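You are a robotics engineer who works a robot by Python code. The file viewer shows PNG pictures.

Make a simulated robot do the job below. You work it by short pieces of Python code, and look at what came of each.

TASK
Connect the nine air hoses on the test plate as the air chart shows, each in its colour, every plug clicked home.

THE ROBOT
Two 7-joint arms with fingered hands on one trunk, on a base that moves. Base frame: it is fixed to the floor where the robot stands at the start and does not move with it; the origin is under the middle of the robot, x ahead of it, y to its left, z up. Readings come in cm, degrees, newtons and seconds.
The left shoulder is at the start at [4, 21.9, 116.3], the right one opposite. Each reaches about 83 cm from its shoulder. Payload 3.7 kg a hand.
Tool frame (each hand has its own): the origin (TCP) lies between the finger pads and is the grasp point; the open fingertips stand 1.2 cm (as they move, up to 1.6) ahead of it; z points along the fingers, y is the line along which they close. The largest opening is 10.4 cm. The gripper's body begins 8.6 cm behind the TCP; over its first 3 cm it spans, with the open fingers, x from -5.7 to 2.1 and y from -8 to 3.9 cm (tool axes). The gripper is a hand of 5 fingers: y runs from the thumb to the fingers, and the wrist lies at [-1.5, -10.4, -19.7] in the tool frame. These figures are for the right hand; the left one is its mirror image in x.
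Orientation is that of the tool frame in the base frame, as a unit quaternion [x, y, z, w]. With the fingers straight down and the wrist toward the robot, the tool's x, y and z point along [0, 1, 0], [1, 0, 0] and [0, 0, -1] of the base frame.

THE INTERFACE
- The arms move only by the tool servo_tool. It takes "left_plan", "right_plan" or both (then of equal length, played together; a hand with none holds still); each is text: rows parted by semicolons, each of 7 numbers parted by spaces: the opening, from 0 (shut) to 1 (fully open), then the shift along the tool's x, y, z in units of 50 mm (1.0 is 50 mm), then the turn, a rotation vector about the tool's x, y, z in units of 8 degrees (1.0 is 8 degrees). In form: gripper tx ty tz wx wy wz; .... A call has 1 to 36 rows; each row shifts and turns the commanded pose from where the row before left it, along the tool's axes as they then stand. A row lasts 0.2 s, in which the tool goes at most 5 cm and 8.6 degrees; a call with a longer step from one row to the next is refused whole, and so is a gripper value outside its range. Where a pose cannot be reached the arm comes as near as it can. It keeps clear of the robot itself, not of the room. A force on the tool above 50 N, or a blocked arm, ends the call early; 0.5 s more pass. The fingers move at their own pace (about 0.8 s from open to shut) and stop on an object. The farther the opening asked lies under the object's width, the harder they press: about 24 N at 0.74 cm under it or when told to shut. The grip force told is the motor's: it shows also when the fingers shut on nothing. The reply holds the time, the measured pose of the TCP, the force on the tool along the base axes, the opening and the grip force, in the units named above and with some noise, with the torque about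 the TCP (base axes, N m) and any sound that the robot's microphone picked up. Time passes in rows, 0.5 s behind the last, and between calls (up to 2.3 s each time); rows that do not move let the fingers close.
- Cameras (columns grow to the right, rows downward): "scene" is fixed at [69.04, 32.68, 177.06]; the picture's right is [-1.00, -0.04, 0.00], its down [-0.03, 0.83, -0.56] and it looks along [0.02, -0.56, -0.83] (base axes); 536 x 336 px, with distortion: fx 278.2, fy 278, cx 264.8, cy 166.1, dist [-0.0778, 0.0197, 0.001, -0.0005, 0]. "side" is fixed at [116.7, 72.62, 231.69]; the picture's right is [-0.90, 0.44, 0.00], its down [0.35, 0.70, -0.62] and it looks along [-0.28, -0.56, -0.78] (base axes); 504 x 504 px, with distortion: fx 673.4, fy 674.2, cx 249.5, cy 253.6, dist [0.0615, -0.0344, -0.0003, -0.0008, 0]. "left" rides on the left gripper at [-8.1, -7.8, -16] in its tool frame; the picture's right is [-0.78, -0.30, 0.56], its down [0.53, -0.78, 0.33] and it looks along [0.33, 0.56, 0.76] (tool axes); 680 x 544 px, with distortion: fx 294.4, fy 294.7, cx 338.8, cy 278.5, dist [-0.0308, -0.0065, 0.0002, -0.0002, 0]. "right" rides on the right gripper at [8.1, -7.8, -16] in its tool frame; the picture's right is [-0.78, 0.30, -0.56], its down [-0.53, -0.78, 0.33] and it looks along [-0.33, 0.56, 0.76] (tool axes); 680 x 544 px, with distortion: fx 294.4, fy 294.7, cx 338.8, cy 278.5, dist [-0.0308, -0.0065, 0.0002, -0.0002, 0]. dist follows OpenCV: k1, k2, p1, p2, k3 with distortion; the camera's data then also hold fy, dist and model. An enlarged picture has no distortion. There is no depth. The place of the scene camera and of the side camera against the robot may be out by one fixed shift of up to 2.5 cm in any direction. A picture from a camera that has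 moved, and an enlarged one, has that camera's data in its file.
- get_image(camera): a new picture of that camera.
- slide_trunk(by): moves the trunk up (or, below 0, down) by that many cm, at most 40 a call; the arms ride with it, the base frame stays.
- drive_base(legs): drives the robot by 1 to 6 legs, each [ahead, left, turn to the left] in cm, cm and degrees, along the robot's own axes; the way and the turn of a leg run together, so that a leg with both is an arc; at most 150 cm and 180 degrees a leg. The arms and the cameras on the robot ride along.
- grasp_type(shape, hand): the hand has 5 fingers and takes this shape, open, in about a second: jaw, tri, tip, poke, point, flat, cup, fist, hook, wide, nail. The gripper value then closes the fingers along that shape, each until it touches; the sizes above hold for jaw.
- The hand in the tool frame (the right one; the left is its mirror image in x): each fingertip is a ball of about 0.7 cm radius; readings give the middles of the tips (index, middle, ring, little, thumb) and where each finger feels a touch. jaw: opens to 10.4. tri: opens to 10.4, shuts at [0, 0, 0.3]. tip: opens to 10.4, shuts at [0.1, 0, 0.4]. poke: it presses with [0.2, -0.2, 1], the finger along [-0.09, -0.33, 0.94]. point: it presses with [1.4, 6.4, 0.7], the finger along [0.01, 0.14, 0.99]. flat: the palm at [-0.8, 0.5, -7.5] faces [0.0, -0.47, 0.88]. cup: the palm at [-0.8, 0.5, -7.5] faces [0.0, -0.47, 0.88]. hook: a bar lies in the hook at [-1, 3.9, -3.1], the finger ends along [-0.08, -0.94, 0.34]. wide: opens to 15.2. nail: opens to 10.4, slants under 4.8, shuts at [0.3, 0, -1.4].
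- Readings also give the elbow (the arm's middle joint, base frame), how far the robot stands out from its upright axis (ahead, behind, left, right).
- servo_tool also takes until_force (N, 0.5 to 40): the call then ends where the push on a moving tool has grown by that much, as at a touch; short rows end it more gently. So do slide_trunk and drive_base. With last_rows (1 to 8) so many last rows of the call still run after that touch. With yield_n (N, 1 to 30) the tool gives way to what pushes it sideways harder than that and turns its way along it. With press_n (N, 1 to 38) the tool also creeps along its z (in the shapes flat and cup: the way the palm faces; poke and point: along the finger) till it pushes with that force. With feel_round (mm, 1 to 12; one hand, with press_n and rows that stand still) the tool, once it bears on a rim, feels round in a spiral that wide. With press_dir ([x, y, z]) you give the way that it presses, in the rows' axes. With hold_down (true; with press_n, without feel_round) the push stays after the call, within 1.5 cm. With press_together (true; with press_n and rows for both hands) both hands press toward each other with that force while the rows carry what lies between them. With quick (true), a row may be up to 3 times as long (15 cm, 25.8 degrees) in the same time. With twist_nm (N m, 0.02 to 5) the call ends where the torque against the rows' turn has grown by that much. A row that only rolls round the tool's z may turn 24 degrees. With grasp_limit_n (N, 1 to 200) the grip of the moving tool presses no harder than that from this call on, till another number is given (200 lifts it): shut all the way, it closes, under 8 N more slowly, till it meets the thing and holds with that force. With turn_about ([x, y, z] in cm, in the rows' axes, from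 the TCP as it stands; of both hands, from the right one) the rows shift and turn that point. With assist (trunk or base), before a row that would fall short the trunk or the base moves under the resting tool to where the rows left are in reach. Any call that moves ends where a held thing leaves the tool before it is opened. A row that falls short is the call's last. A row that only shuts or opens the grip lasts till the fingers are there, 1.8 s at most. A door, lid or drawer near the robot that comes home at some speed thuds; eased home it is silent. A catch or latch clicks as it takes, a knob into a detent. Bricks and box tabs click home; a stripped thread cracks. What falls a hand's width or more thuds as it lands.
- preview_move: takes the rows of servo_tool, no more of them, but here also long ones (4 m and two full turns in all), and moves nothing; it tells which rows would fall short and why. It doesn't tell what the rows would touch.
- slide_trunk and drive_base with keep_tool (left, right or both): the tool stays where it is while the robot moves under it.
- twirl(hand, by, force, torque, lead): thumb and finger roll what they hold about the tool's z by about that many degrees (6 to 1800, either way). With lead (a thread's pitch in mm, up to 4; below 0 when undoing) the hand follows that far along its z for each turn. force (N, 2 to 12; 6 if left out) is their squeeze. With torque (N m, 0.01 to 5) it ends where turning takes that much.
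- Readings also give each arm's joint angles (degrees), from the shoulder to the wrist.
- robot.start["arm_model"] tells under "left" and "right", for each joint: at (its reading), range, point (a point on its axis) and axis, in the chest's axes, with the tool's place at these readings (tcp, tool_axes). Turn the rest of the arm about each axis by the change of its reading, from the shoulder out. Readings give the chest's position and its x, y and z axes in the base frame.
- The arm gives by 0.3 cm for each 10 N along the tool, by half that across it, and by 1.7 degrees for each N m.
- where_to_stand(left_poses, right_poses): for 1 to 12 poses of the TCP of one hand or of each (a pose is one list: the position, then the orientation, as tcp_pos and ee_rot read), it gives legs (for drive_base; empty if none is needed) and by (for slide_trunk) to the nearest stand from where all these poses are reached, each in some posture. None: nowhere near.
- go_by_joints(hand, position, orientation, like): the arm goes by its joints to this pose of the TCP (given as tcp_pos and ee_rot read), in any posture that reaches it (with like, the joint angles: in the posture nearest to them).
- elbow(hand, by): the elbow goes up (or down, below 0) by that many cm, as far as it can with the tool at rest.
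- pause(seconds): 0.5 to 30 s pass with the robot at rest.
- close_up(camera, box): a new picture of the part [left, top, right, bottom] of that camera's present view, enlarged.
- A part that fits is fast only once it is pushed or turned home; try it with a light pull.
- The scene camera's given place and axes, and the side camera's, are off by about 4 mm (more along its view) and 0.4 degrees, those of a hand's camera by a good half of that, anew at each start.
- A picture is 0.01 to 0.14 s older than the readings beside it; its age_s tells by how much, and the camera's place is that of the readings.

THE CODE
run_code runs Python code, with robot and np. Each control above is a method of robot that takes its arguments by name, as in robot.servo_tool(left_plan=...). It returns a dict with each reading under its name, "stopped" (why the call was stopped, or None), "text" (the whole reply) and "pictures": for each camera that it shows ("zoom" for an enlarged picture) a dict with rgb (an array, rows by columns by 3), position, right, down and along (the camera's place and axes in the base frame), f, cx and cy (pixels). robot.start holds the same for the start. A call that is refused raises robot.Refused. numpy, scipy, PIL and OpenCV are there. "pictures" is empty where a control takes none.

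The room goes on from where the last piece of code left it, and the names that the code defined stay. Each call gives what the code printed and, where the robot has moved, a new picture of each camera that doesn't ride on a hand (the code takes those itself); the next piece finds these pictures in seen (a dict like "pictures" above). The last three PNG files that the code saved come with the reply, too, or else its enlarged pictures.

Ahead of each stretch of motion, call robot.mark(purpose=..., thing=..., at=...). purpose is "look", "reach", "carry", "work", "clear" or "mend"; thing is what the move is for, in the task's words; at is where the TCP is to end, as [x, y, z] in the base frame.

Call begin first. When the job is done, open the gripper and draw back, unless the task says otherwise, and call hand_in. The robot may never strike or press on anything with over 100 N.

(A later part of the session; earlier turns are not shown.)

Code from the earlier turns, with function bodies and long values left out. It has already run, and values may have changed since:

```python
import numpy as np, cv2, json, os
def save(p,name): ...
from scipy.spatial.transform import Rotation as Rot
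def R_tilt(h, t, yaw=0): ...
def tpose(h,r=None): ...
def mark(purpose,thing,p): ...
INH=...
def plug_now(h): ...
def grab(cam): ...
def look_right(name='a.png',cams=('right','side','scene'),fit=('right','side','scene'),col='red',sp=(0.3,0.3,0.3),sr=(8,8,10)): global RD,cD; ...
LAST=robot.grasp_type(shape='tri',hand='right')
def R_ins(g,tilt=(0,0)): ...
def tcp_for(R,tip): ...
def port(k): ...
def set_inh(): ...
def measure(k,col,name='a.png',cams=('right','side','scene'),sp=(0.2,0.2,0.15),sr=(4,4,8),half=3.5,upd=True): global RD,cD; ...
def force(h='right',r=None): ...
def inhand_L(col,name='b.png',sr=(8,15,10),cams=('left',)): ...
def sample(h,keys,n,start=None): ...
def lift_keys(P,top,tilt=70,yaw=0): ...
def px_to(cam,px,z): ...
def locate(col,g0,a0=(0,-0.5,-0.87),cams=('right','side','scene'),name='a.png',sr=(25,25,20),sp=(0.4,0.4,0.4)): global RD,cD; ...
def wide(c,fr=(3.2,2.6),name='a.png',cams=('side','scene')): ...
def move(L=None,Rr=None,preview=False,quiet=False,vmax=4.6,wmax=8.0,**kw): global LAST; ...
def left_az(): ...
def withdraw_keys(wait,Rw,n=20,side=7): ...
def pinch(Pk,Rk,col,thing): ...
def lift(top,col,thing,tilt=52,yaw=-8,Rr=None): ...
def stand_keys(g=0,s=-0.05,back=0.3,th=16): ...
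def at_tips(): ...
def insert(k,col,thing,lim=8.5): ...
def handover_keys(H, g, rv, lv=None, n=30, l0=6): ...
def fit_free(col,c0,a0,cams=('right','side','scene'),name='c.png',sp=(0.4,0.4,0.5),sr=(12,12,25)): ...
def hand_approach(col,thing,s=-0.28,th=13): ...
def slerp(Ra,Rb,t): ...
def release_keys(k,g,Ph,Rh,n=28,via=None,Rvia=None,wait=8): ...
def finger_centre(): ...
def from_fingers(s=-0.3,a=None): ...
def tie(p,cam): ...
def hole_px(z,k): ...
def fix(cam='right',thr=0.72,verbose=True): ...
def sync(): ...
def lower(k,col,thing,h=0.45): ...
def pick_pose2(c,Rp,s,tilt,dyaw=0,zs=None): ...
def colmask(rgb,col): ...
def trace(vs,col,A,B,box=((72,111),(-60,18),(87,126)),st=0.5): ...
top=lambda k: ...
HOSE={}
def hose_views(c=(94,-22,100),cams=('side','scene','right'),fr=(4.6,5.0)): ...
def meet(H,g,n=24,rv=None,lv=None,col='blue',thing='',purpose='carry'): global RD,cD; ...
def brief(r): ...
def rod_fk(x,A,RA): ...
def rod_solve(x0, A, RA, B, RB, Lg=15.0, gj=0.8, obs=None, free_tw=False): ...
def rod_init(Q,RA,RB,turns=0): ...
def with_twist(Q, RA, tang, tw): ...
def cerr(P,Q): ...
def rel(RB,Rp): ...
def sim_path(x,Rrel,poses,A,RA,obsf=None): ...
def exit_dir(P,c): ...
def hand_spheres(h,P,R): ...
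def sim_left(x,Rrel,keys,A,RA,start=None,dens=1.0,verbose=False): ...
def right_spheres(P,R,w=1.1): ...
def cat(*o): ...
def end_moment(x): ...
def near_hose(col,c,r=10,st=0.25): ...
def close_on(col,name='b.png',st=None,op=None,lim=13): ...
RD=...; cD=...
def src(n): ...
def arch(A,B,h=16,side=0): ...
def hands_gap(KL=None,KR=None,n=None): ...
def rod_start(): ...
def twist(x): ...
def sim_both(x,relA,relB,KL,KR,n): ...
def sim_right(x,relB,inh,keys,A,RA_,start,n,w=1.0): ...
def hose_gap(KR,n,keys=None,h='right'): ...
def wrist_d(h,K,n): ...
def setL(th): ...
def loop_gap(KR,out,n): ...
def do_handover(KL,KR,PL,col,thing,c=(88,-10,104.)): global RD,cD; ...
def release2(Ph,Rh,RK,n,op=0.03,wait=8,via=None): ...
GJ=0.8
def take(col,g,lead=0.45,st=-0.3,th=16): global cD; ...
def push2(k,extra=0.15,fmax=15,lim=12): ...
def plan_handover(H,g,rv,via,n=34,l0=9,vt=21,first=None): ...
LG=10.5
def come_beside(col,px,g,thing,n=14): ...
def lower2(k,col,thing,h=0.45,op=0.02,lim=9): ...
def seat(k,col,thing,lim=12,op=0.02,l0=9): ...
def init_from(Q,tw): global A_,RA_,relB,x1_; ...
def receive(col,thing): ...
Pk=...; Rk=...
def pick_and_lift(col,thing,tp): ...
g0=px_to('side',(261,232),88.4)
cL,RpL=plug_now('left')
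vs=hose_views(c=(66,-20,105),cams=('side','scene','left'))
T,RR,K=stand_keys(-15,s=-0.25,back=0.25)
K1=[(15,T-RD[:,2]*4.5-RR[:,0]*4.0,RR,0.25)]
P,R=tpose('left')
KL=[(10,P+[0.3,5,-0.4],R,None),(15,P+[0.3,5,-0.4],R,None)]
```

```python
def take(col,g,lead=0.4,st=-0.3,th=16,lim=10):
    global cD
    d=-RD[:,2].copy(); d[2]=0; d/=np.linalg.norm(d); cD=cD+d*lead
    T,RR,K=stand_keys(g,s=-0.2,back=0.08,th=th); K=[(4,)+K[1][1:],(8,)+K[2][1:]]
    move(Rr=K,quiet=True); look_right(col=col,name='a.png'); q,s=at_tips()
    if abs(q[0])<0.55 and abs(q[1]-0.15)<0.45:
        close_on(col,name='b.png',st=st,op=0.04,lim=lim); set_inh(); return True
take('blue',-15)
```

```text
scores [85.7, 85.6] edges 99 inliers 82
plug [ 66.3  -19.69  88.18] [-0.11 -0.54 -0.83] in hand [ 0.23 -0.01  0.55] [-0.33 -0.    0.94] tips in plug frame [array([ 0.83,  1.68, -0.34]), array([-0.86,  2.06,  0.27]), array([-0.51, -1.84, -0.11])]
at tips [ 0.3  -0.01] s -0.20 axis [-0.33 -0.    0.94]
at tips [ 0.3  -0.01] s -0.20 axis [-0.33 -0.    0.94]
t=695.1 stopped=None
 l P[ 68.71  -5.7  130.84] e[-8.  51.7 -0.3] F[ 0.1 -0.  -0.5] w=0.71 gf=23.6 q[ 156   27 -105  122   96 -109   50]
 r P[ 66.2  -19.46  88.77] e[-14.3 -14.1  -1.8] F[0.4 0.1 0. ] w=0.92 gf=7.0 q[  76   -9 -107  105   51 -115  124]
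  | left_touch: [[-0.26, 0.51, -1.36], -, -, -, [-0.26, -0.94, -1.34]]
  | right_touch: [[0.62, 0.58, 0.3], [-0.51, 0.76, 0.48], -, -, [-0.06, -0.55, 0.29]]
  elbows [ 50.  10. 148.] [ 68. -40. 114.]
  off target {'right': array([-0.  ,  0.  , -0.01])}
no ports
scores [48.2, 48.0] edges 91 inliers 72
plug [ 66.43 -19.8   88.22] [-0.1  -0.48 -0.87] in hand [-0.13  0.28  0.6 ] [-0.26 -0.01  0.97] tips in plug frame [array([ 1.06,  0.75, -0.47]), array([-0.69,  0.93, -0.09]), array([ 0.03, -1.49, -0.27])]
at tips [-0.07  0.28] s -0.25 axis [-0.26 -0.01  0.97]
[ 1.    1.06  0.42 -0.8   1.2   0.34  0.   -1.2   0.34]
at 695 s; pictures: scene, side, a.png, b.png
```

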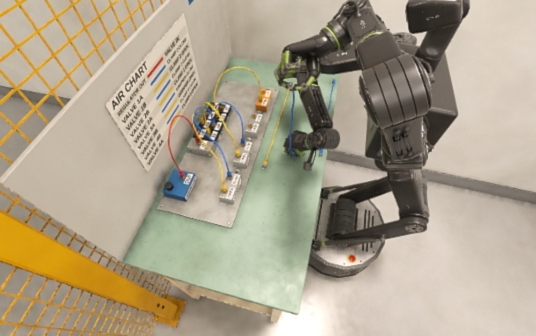

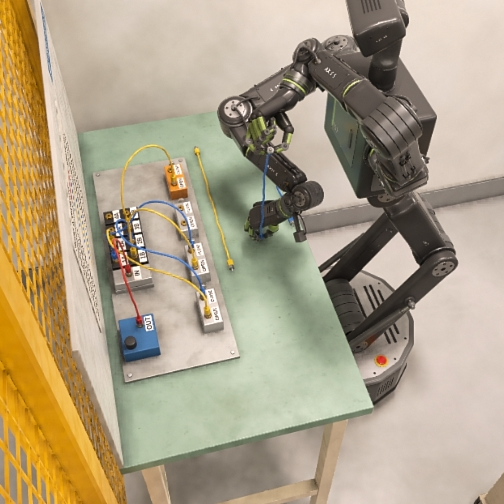

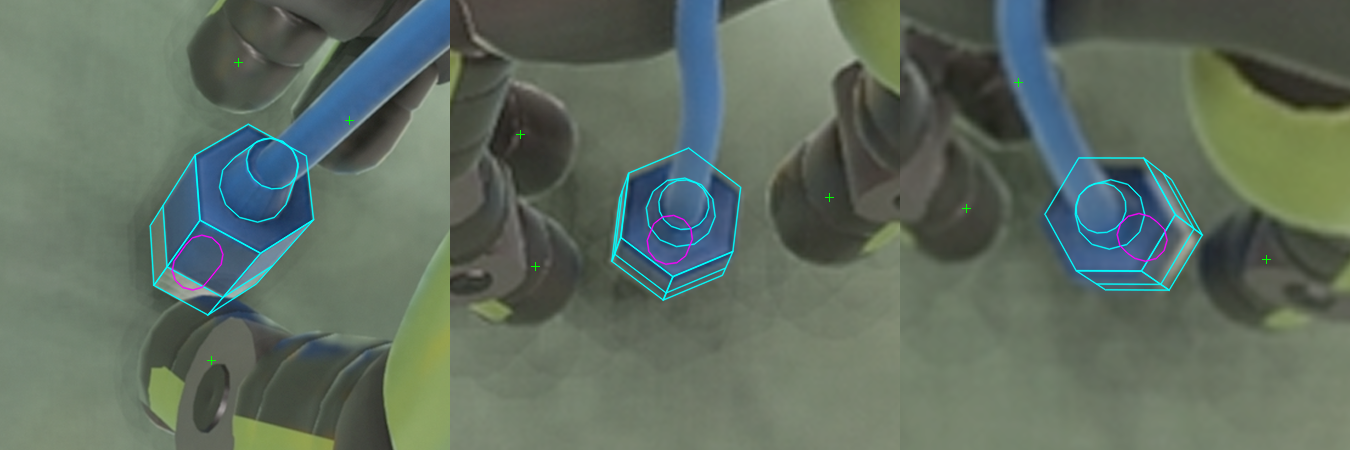

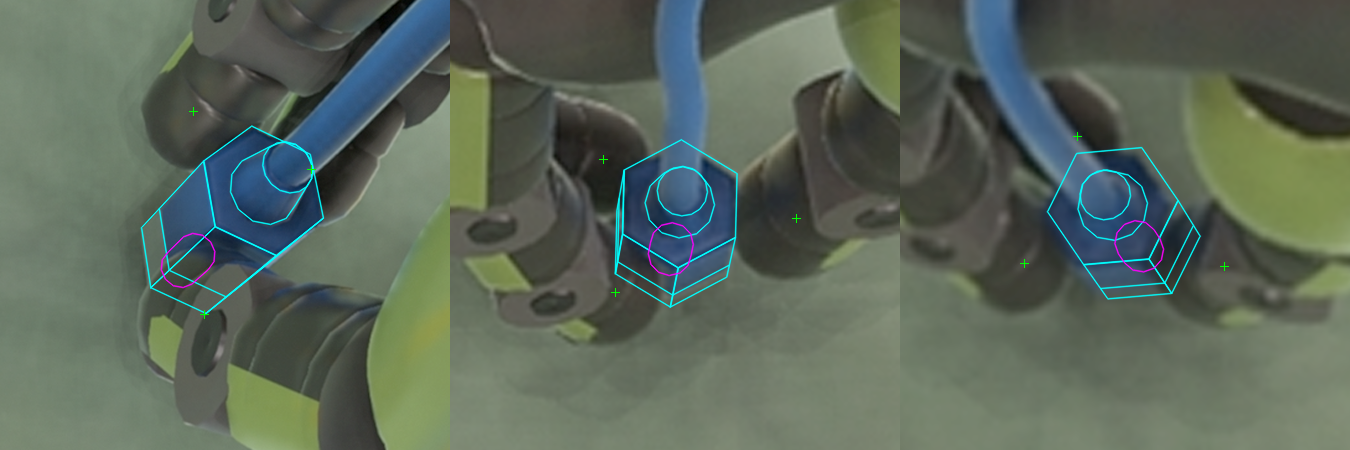

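```python
x0_,relA,relB=rod_start()
Ri=R_ins(5); P,R=tpose('right'); PL0,RL0=tpose('left'); Tp=tcp_for(Ri,port('3A')+[0,0,2.0])
KR=[(5,P+[1.5,-3,5],slerp(R,Ri,0.15),None),(12,[75,-41,99.5],slerp(R,Ri,0.5),None),(18,[88,-50,101],slerp(R,Ri,0.8),None),(24,[101,-47,99.5],Ri,None),(30,[105.6,-39,97.8],Ri,None)]
RLf=R_tilt('left',28,8)
KL=[(5,PL0+[1,-3,0.5],None,None),(12,[71,-19,130],slerp(RL0,RLf,0.3),None),(18,[76,-27,127],slerp(RL0,RLf,0.55),None),(24,[83,-26,124],slerp(RL0,RLf,0.85),None),(30,[86,-20,122.5],RLf,None)]
print(hands_gap(KL,KR).min(),hose_gap(KR,30),wrist_d('left',KL,30).max(),wrist_d('right',KR,30)[::3])
print([round(float(np.linalg.norm(a[0]-b[0]))) for a,b in zip(sample('left',KL,30),sample('right',KR,30))])
x=x0_
for a,b in list(zip(sample('left',KL,30),sample('right',KR,30)))[3::3]:
    cL,RpL=a[0]+a[1]@INH['left'][0],a[1]@INH['left'][1]; cA,RpA=b[0]+b[1]@INH['right'][0],b[1]@INH['right'][1]
    x,Pq=rod_solve(x,cA-1.7*RpA[:,2],RpA@relA,cL-1.7*RpL[:,2],RpL@relB,LG,GJ,obs=tuple(s[:-3] for s in right_spheres(b[0],b[1],0.9)))
    print(b[0].round(),'y3 gap %.1f'%np.linalg.norm(Pq[:,None]-HOSE['y3'][None],axis=2).min(),Pq[2::3].round().astype(int).tolist())
move(L=KL,Rr=KR,preview=True)
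```

```text
10.3 {'y1': (np.float64(16.4), 1), 'b1': (np.float64(13.7), 30), 'r': (np.float64(24.1), 30), 'y2': (np.float64(13.5), 30), 'b2': (np.float64(14.0), 30), 'y3': (np.float64(4.0), 15)} 54.0 [39. 37. 33. 28. 27. 33. 41. 48. 54. 57. 58.]
[44, 44, 43, 42, 41, 40, 39, 39, 38, 38, 38, 38, 38, 38, 37, 37, 37, 37, 37, 37, 37, 37, 37, 37, 37, 37, 37, 37, 37, 37, 37]
[ 67. -21.  91.] y3 gap 29.3 [[68, -16, 97], [68, -11, 104], [68, -10, 112], [68, -11, 121], [69, -10, 130]]
[ 68. -24.  95.] y3 gap 25.7 [[69, -19, 100], [69, -12, 104], [68, -10, 113], [68, -13, 121], [69, -12, 130]]
[ 71. -33.  98.] y3 gap 18.0 [[71, -28, 103], [69, -20, 105], [68, -16, 112], [68, -18, 121], [70, -17, 130]]
[ 75. -41. 100.] y3 gap 11.2 [[74, -37, 105], [70, -29, 106], [67, -23, 112], [69, -24, 121], [71, -22, 129]]
[ 81. -47. 101.] y3 gap 6.9 [[79, -44, 106], [72, -39, 107], [68, -33, 112], [70, -30, 120], [73, -27, 128]]
[ 88. -50. 101.] y3 gap 7.4 [[86, -49, 107], [77, -46, 109], [72, -40, 112], [73, -35, 119], [76, -30, 126]]
[ 95. -49. 100.] y3 gap 7.2 [[93, -49, 107], [85, -47, 109], [78, -42, 112], [78, -36, 118], [80, -30, 125]]
[101. -47. 100.] y3 gap 4.8 [[99, -47, 106], [90, -46, 108], [83, -42, 111], [82, -35, 117], [83, -29, 124]]
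[104. -42.  98.] y3 gap 1.4 [[102, -43, 105], [93, -42, 108], [86, -38, 110], [84, -32, 117], [85, -26, 123]]
[106. -39.  98.] y3 gap 2.2 [[103, -39, 104], [95, -39, 107], [88, -36, 110], [86, -30, 116], [86, -23, 122]]
30 rows: every row is in reach
at 695 s; pictures: scene, side
```

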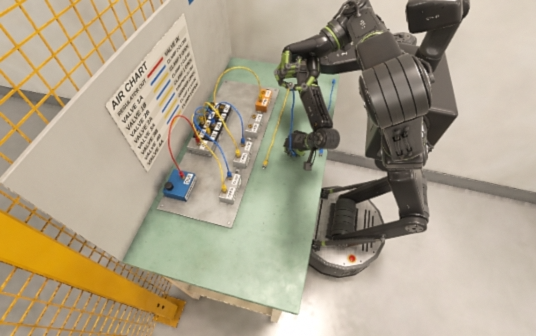

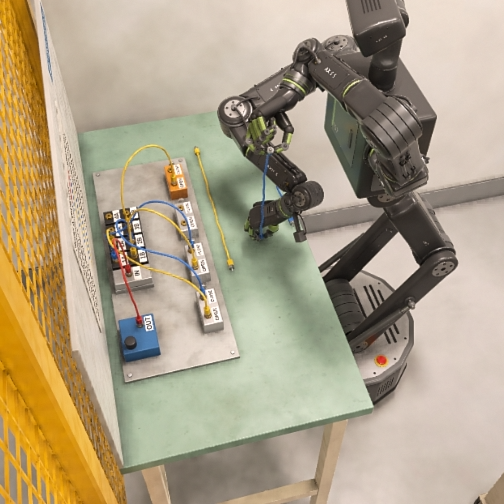

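```python
def Ry(a): return Rot.from_euler('y',a,degrees=True).as_matrix()
def sim_carry(KL,KR,n,x,keys=('y3',),step=3):
    for a,b in list(zip(sample('left',KL,n),sample('right',KR,n)))[step::step]:
        cL,RpL=a[0]+a[1]@INH['left'][0],a[1]@INH['left'][1]; cA,RpA=b[0]+b[1]@INH['right'][0],b[1]@INH['right'][1]
        x,Pq=rod_solve(x,cA-1.7*RpA[:,2],RpA@relA,cL-1.7*RpL[:,2],RpL@relB,LG,GJ,obs=tuple(s[:-3] for s in right_spheres(b[0],b[1],0.9)))
        Pd=np.vstack([Pq,(Pq[1:]+Pq[:-1])/2])
        print(b[0].round(),'d %.0f'%np.linalg.norm(a[0]-b[0]),{k:round(float(np.linalg.norm(Pd[:,None]-HOSE[k][None],axis=2).min()),1) for k in keys},Pq[2::3].round().astype(int).tolist())
    return x,RpA@relA
RLf=Ry(-18)@R_tilt('left',36,5); print(RLf[:,2])
KL=[(5,PL0+[1,-3,0.5],None,None),(12,[72,-19,131.5],slerp(RL0,RLf,0.3),None),(18,[80,-27,131],slerp(RL0,RLf,0.6),None),(24,[90,-25,129.5],slerp(RL0,RLf,0.9),None),(30,[94,-18,128],RLf,None)]
KL2=KL+[(42,[94,-10,126],RLf,None)]; KR2=KR+[(42,Tp,Ri,None)]
x,_=sim_carry(KL2,KR2,42,x0_); print(twist(x),hands_gap(KL2,KR2).min(),wrist_d('left',KL2,42).max(),hose_gap(KR2,42))
move(L=KL,Rr=KR,preview=True)
```

```text
[ 0.2   0.59 -0.79]
[ 67. -21.  91.] d 42 {'y3': 29.3} [[68, -16, 97], [68, -10, 103], [68, -10, 112], [68, -11, 121], [69, -10, 130]]
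[ 68. -24.  95.] d 39 {'y3': 25.7} [[69, -19, 100], [69, -12, 104], [68, -10, 113], [68, -13, 121], [69, -12, 130]]
[ 71. -33.  98.] d 39 {'y3': 18.0} [[71, -28, 103], [70, -19, 105], [69, -16, 113], [69, -18, 122], [70, -17, 130]]
[ 75. -41. 100.] d 39 {'y3': 11.2} [[75, -37, 105], [72, -28, 107], [70, -23, 113], [71, -23, 122], [72, -22, 130]]
[ 81. -47. 101.] d 39 {'y3': 6.9} [[79, -44, 106], [74, -37, 108], [72, -30, 113], [73, -29, 122], [75, -27, 130]]
[ 88. -50. 101.] d 39 {'y3': 7.2} [[86, -49, 107], [79, -44, 110], [75, -38, 115], [78, -34, 123], [80, -30, 130]]
[ 95. -49. 100.] d 39 {'y3': 7.5} [[93, -49, 107], [86, -47, 111], [82, -40, 116], [84, -35, 123], [86, -29, 130]]
[101. -47. 100.] d 39 {'y3': 6.1} [[99, -47, 106], [92, -46, 111], [88, -40, 116], [89, -34, 123], [90, -28, 129]]
[104. -43.  99.] d 39 {'y3': 3.1} [[102, -44, 105], [95, -43, 110], [91, -37, 116], [92, -31, 122], [93, -25, 128]]
[106. -39.  98.] d 39 {'y3': 0.7} [[104, -39, 104], [96, -39, 109], [92, -33, 115], [93, -27, 121], [94, -21, 127]]
[106. -36.  97.] d 38 {'y3': 1.4} [[104, -36, 104], [96, -36, 109], [92, -30, 114], [93, -24, 121], [94, -18, 127]]
[106. -33.  97.] d 37 {'y3': 0.9} [[104, -33, 104], [96, -33, 108], [91, -28, 114], [93, -22, 120], [94, -16, 126]]
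[106. -30.  97.] d 37 {'y3': 1.1} [[104, -31, 103], [96, -31, 108], [91, -26, 113], [93, -20, 120], [94, -14, 126]]
[106. -29.  97.] d 37 {'y3': 1.7} [[104, -30, 103], [96, -30, 108], [91, -25, 113], [93, -19, 119], [94, -13, 125]]
19.293692746016237 10.3 57.0 {'y1': (np.float64(9.9), 42), 'b1': (np.float64(4.5), 42), 'r': (np.float64(14.5), 42), 'y2': (np.float64(3.9), 42), 'b2': (np.float64(4.8), 42), 'y3': (np.float64(-1.1), 42)}
30 rows: every row is in reach
at 695 s; pictures: scene, side
```

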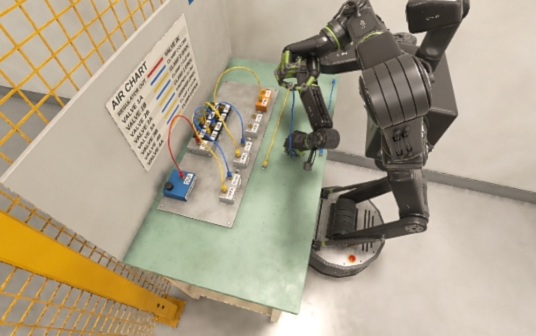

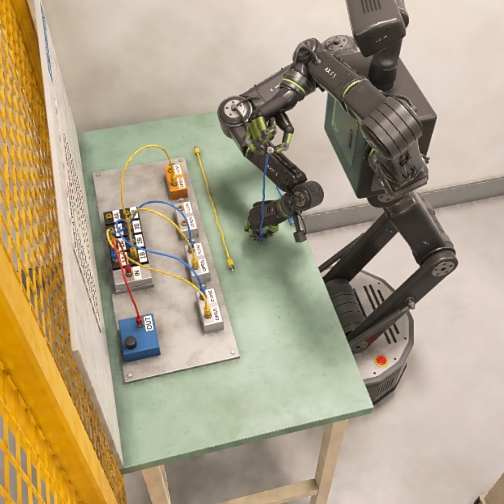

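```python
mark('carry','blue hose plug for valve 3A',Tp); move(L=KL,Rr=KR); fix(thr=0.6)
measure('3A','blue',name='a.png',sr=(8,8,10)); save(grab('right'),'b.png'); wide([97,-32,105.],fr=(5.6,4.2),name='c.png')
```

```text
t=702.3 stopped=None
 l P[ 93.93 -17.8  128.07] e[ 17.5  32.7 -21.4] F[-0.2  0.7 -0.6] w=0.69 gf=23.6 q[ 122    3 -101   69   59 -100   54]
 r P[105.76 -39.06  97.9 ] e[ 4.8 15.  -0.7] F[-1.   0.8  0. ] w=0.29 gf=0.6 q[ 87  21 -95  46  91 -43  26]
  | left_touch: [[-0.44, 0.61, -1.47], -, -, -, [-0.29, -0.77, -1.38]]
  | right_touch: [[0.62, 0.73, 0.41], [-0.47, 0.8, 0.53], -, -, [0.19, -0.44, 0.4]]
  elbows [ 65.  -4. 138.] [ 68. -57. 120.]
  off target {'left': array([-0.07,  0.2 ,  0.07]), 'right': array([ 0.16, -0.06,  0.1 ])}
fix right [-0.04 -0.04 -0.03] raw-cam [ 0.03 -0.04 -0.02] {'3A': (0.86, 0.02), '4A': (0.85, 0.01), '4B': (0.74, 0.02)}
scores [76.6, 75.5] edges 172 inliers 140
axis [-0.07  0.14 -0.99] in hand [0.  0.3 0.6] [-0.11 -0.07  0.99] tip-port [ 0.04 -9.32  3.03]
at 702 s; pictures: scene, side, a.png, b.png, c.png
```

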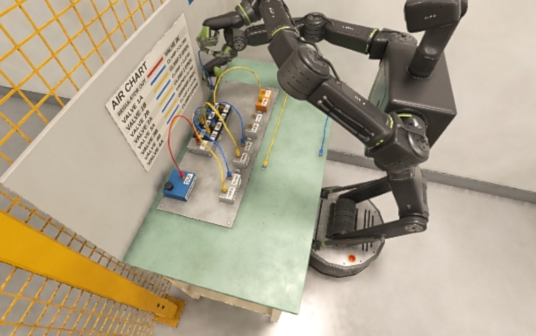

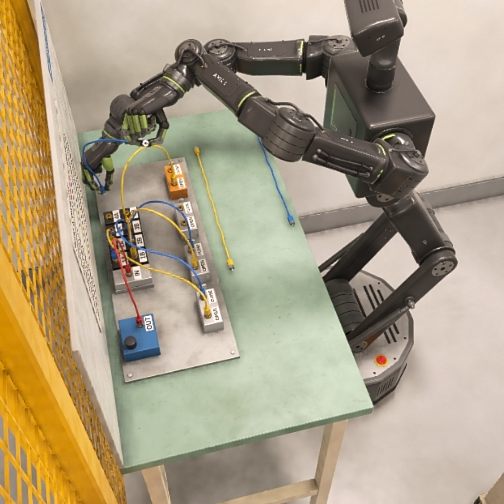

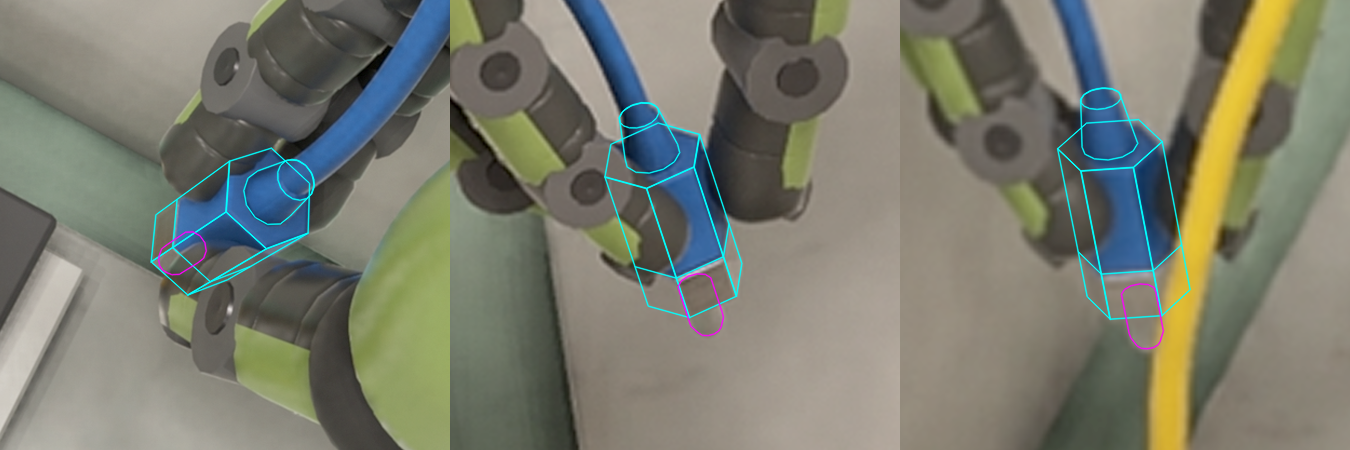

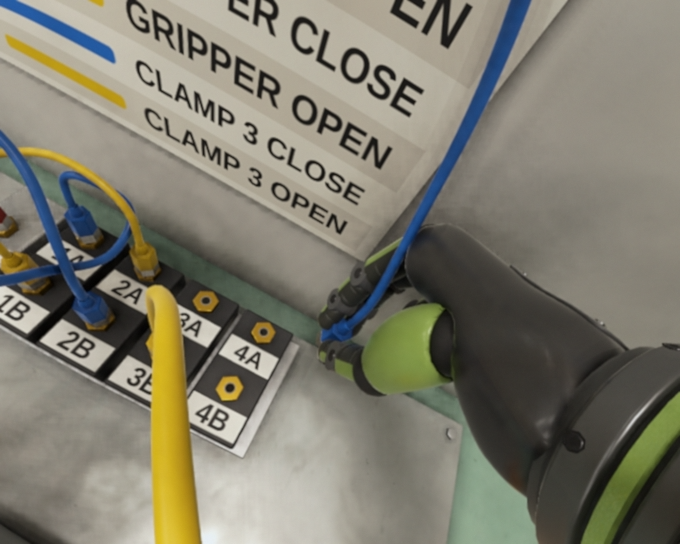

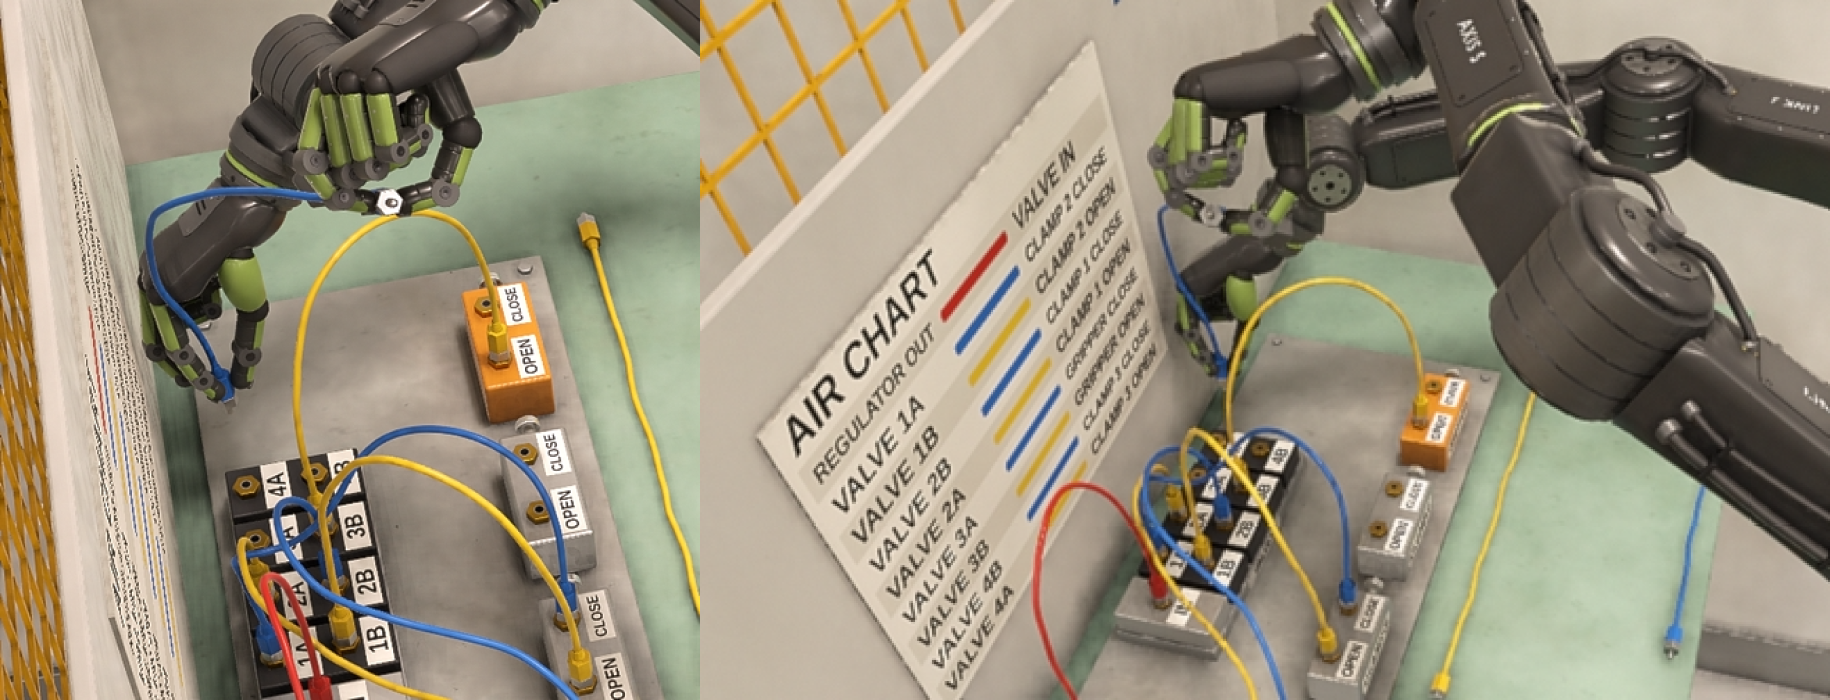

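```python
Ri=R_ins(5); Tp=tcp_for(Ri,port('3A')+[0,0,1.8]); PLn,RLn=tpose('left')
KR=[(12,Tp,Ri,None)]; KL=[(12,[88,-11,123.5],Ry(-8)@R_tilt('left',30,5),None)]
print(np.linalg.norm(KL[0][1]-Tp),hands_gap(KL,KR).min())
if move(L=KL,Rr=KR,preview=True):
    move(L=KL,Rr=KR,until_force=6); fix(thr=0.6)
    measure('3A','blue',name='a.png',sr=(8,8,10)); save(grab('right'),'b.png'); wide([97,-30,103.],fr=(6,4.6),name='c.png')
```

```text
36.88728492605654 15.4
12 rows: every row is in reach
t=707.8 stopped=None
 l P[ 88.1  -11.24 123.32] e[ 9.7 29.4 -9.3] F[-1.   0.4 -0.6] w=0.69 gf=23.9 q[ 121   20  -98   92   66 -104   59]
 r P[105.26 -29.38  96.63] e[ 5.5  6.6 -3.7] F[-0.  -0.7 -0.1] w=0.41 gf=0.4 q[  89    9 -104   47   76  -43   46]
  | left_touch: [[-0.38, 0.53, -1.53], -, -, -, [-0.31, -0.74, -1.45]]
  | right_touch: [[0.62, 0.79, 0.17], [-0.48, 0.81, 0.5], -, -, [0.14, -0.5, 0.36]]
  elbows [ 64.   6. 137.] [ 70. -50. 121.]
  off target {'left': array([ 0.1 , -0.24, -0.18]), 'right': array([-0.2 , -0.06, -0.03])}
fix right [ 0.08  0.16 -0.03] raw-cam [ 0.06 -0.    0.04] {'3A': (0.75, 0.01), '4B': (0.8, 0.02)}
scores [61.7, 61.4] edges 154 inliers 136
axis [-0.04 -0.01 -1.  ] in hand [0.01 0.25 0.55] [-0.13 -0.1   0.99] tip-port [-0.27  0.05  1.79]
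at 708 s; pictures: scene, side, a.png, b.png, c.png
```

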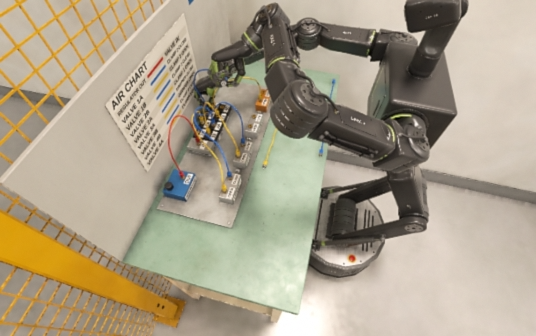

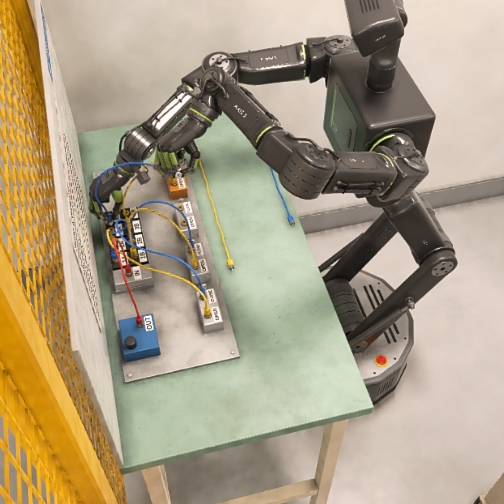

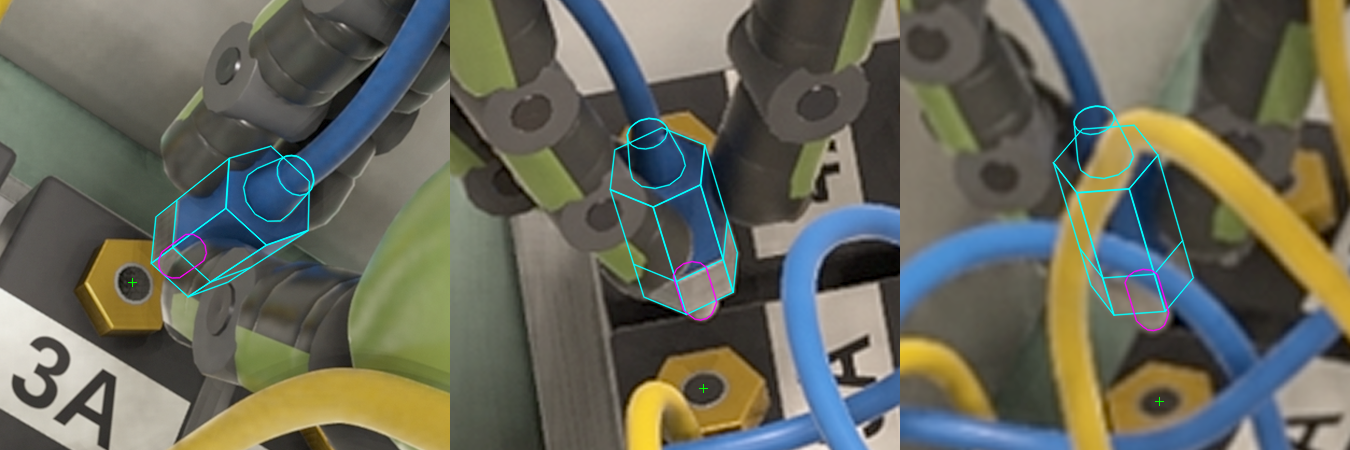

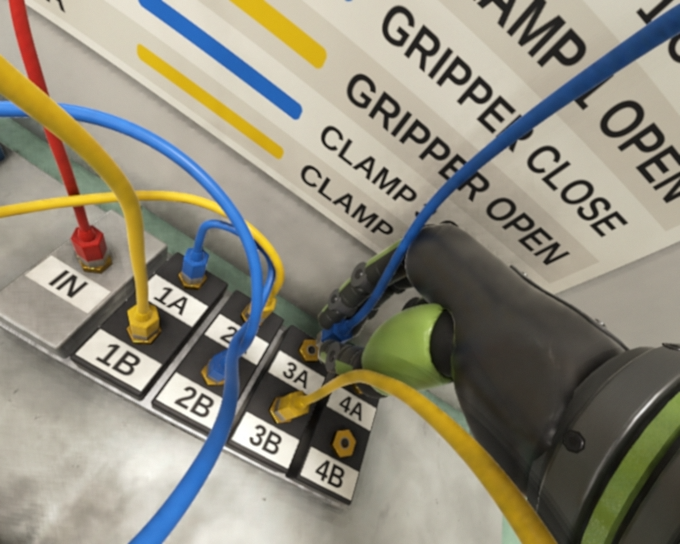

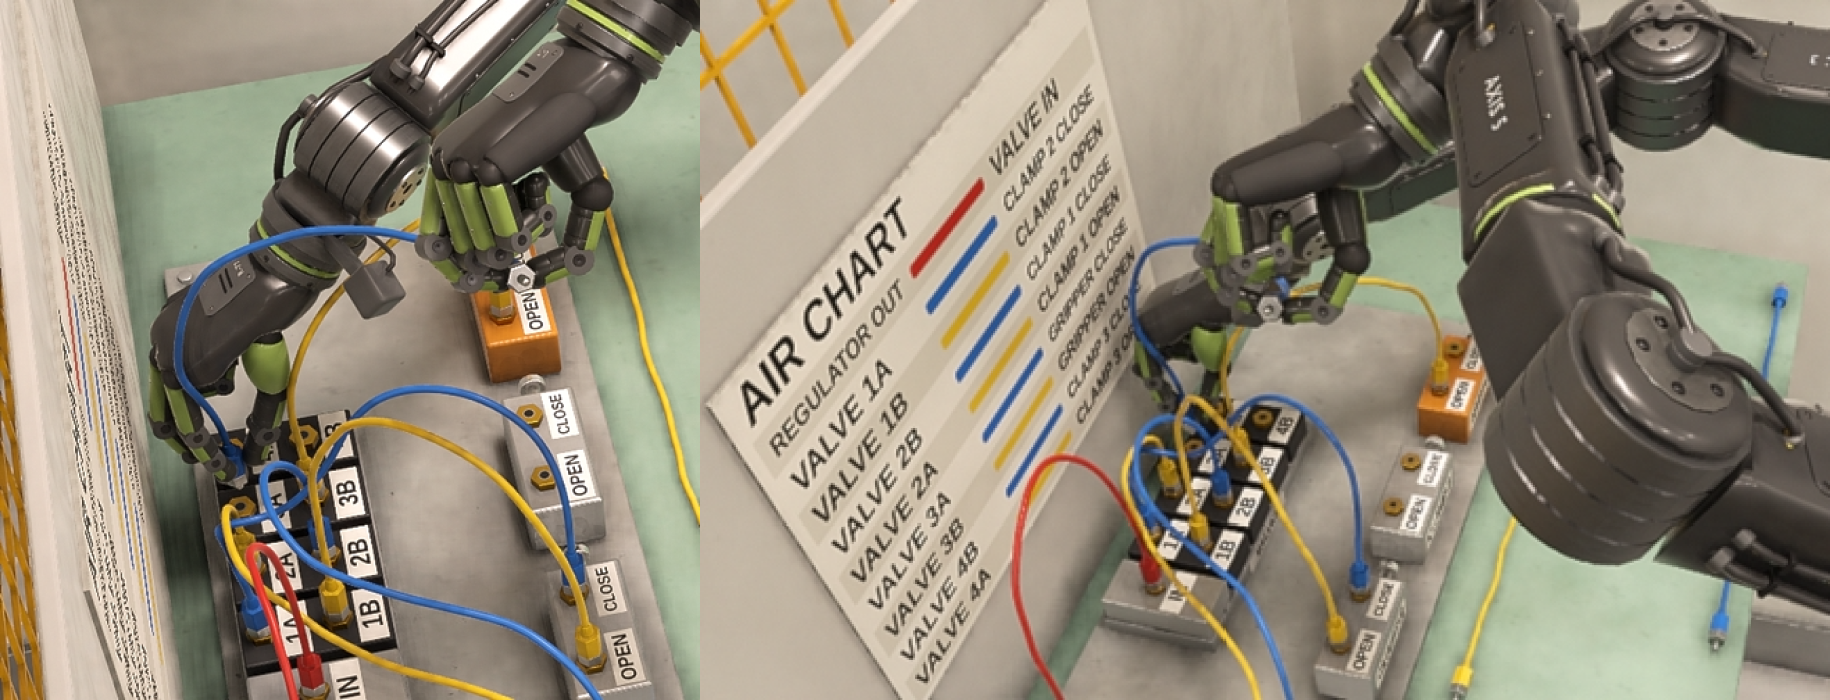

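```python
seat('3A','blue','blue hose plug into valve 3A',op=0.0,l0=6)
```

```text
fix right [ 0.05  0.04 -0.01] raw-cam [ 0.    0.04 -0.11] {'4B': (0.8, 0.01)}
scores [69.0, 69.0] edges 141 inliers 115
axis [-0.01  0.01 -1.  ] in hand [0.04 0.29 0.52] [-0.11 -0.11  0.99] tip-port [ 0.02 -0.1   0.37]
grip 0.37 6.0 [ 0.92  0.62  0.43 -0.84  1.18  0.38  0.   -0.94  0.35]
err [ 0.02 -0.1   0.37] [ 0.03  0.31 -0.4 ]
t=712.2 stopped=None
 l P[ 88.   -11.16 123.38] e[ 9.6 29.3 -9.3] F[ 1.1  0.  -0.4] w=0.69 gf=23.9 q[ 121   20  -98   91   66 -104   59]
 r P[105.44 -29.48  93.73] e[ 6.1  7.2 -6.8] F[-1.6 -0.5 11.3] w=0.21 gf=12.5 q[  87    9 -107   48   72  -36   51]
  | left_touch: [[-0.32, 0.58, -1.44], -, -, -, [-0.25, -0.82, -1.39]]
  | right_touch: [[0.65, 0.52, 0.35], [-0.48, 0.92, 0.67], -, -, [0.13, -0.26, 0.35]]
  | heard: snap
  elbows [ 64.   6. 137.] [ 69. -50. 119.]
  off target {'right': array([ 0.08, -0.1 ,  0.91])}
[ 1.05  0.57  0.47 -0.89  1.09  0.43  0.08 -0.8   0.27]
snap True
pull [ 0.55 -0.66 -5.38] moved [-0.08  0.09  0.21] w 0.15 []
scores [52.8, 52.1] edges 119 inliers 88
axis [-0.04  0.01 -1.  ] in hand [-0.02  0.46  0.72] [-0.11 -0.15  0.98] tip-port [-0.01 -0.03 -1.02]
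at 713 s; pictures: scene, side, a.png, b.png, c.png
```

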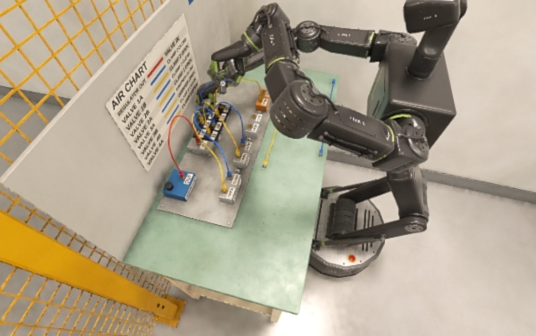

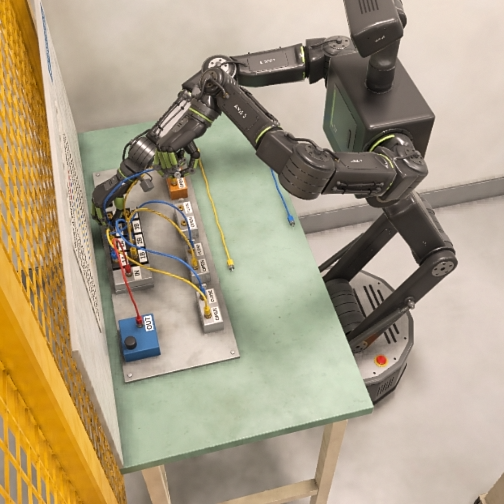

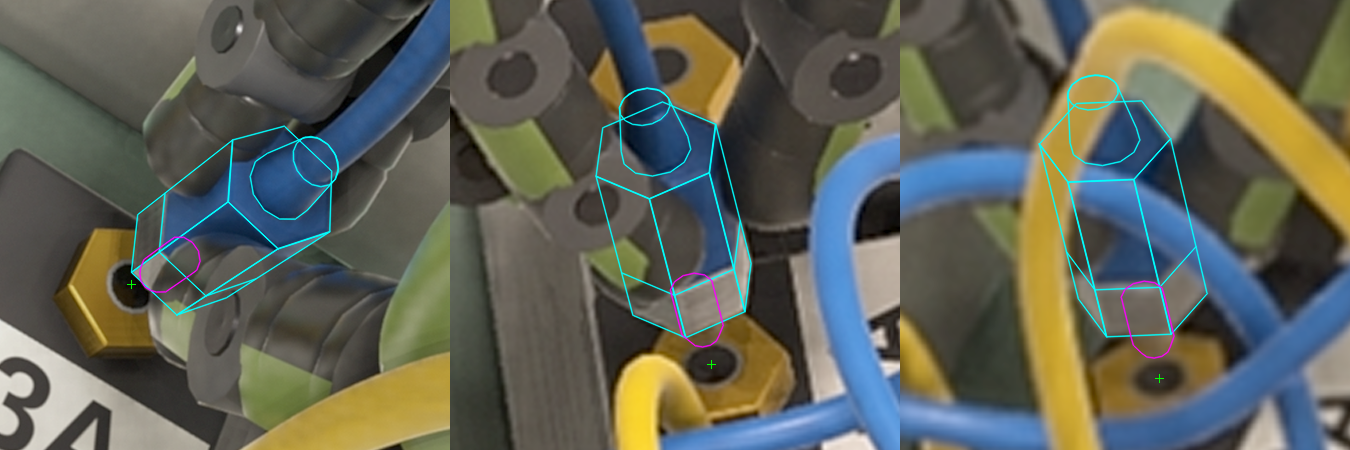

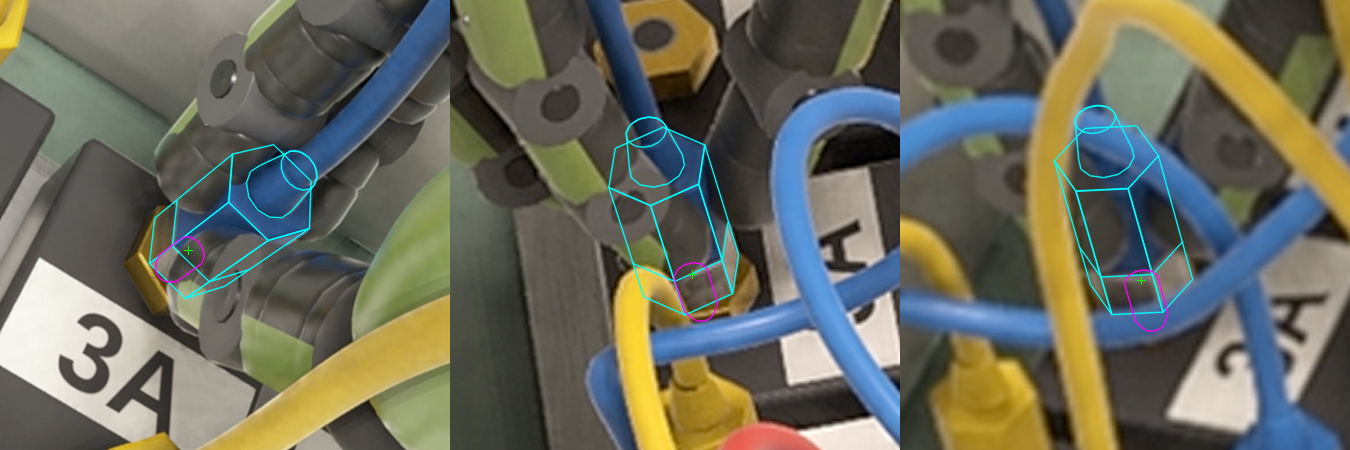

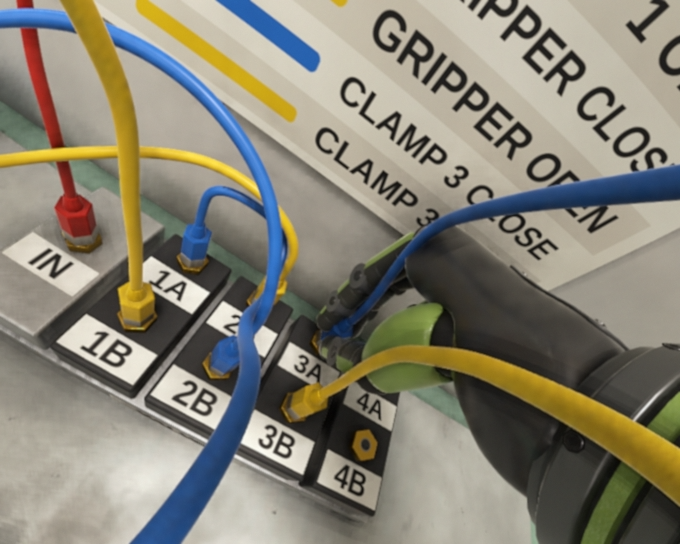

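```python
inhand_L('blue',name=None,sr=(8,15,10)); cL,RpL=plug_now('left'); B=cL-1.7*RpL[:,2]
vs=hose_views(c=(96,-24,110),cams=('side','scene','right','left'))
Q=trace(vs,'blue',top('3A'),B,box=((84,111),(-36,-8),(94,128)))
if Q is not None:
    for tw in(40,0,-80,-40): init_from(Q,tw)
KL,KR,PL,x2,out=plan_handover((79,-42,104.5),-52,[(11,[104.5,-41,98],R_tilt('right',-10,3),None),(16,[98,-52,99.5],R_tilt('right',-11,-5),None),(22,[85,-56,101],R_tilt('right',-12,-20),None),(28,[75,-51,105],R_tilt('right',-13,-38),None)],(85,-27,120),n=36,l0=11,vt=23)
for q in out[5:]: print(round(float(np.linalg.norm(np.vstack([q,(q[1:]+q[:-1])/2])[:,None]-HOSE['y3'][None],axis=2).min()),1),q[::2].round().astype(int).tolist())
try: move(L=KL,Rr=KR,preview=True)
except Exception as e: print(e)
```

```text
scores [43.1, 42.9] edges 81 inliers 80
left in hand [-0.83  0.11 -1.09] theta 94.3 swivel 7.2 axis [-0.03  0.82  0.57]
blue len 41.8 [[106, -29, 95], [106, -29, 99], [106, -28, 102], [105, -28, 105], [102, -28, 108], [99, -27, 110], [97, -27, 112], [94, -26, 114], [93, -23, 116], [91, -21, 118], [89, -19, 120], [88, -17, 122], [88, -14, 123]]
fit 4.2 tw 32
fit 4.3 tw -7
fit 3.2 tw -78
fit 3.2 tw -39
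jump 5.3 twist 114 [[106, -29, 95], [105, -30, 101], [101, -32, 105], [97, -35, 109], [93, -38, 111], [87, -40, 113], [82, -41, 111], [79, -42, 106]] [(8, 0.8, 4.6), (10, 2.9, 6.8), (11, 5.6, 7.9), (13, 8.6, 8.2)]
loop [-0.9, -0.8, 0.9, 3.8, 8.0, 12.2, 16.5, 18.5, 19.2, 20.0, 20.8, 20.7, 19.1, 15.8, 11.3, 7.1, 5.3, 4.9]
wrists 34.0 26.0 hands 4.2 {'y1': (np.float64(9.6), 0), 'b1': (np.float64(4.5), 2), 'r': (np.float64(14.4), 0), 'y2': (np.float64(3.5), 0), 'b2': (np.float64(4.6), 2), 'y3': (np.float64(-3.1), 5)} {'y1': (np.float64(13.7), 16), 'b1': (np.float64(12.2), 29), 'r': (np.float64(19.4), 0), 'y2': (np.float64(26.2), 0), 'b2': (np.float64(21.3), 0), 'y3': (np.float64(6.2), 34)}
0.5 [[106, -29, 95], [104, -30, 100], [99, -30, 104], [94, -29, 107], [90, -26, 110], [88, -22, 114], [88, -19, 119], [88, -14, 123]]
0.4 [[106, -29, 95], [104, -30, 100], [99, -31, 104], [94, -31, 107], [90, -28, 111], [88, -25, 115], [88, -20, 119], [88, -16, 123]]
0.9 [[106, -29, 95], [104, -30, 101], [100, -32, 105], [95, -33, 108], [91, -31, 112], [89, -28, 116], [88, -23, 120], [88, -18, 123]]
1.2 [[106, -29, 95], [105, -31, 101], [101, -33, 105], [97, -35, 109], [93, -34, 113], [90, -31, 117], [88, -27, 121], [87, -21, 123]]
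0.4 [[106, -29, 95], [105, -31, 101], [102, -33, 105], [98, -36, 109], [94, -36, 113], [90, -34, 118], [88, -30, 122], [86, -24, 123]]
1.2 [[106, -29, 95], [105, -31, 101], [102, -34, 105], [98, -36, 109], [95, -37, 114], [91, -36, 118], [88, -33, 122], [86, -27, 122]]
1.8 [[106, -29, 95], [105, -31, 101], [102, -34, 105], [99, -36, 109], [95, -38, 114], [91, -38, 118], [87, -35, 122], [85, -30, 122]]
2.6 [[106, -29, 95], [105, -31, 101], [102, -34, 105], [99, -37, 109], [95, -40, 113], [91, -40, 117], [87, -37, 120], [84, -33, 119]]
3.2 [[106, -29, 95], [105, -31, 101], [103, -34, 105], [99, -38, 109], [96, -40, 113], [91, -41, 116], [86, -39, 118], [82, -36, 115]]
2.5 [[106, -29, 95], [105, -31, 101], [102, -34, 105], [99, -37, 109], [95, -40, 112], [90, -41, 115], [84, -41, 115], [81, -39, 111]]
0.7 [[106, -29, 95], [105, -30, 101], [102, -33, 105], [98, -36, 109], [94, -39, 112], [88, -40, 114], [83, -41, 112], [79, -41, 108]]
0.6 [[106, -29, 95], [105, -30, 101], [101, -32, 105], [97, -35, 109], [93, -38, 111], [87, -40, 113], [82, -41, 111], [79, -42, 106]]
0.6 [[106, -29, 95], [105, -30, 101], [101, -32, 105], [97, -35, 109], [93, -38, 111], [87, -40, 113], [82, -41, 111], [79, -42, 106]]
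36 rows: every row is in reach
at 713 s; pictures: scene, side, 3050_zoom.png, 3052_zoom.png, 3054_zoom.png
```

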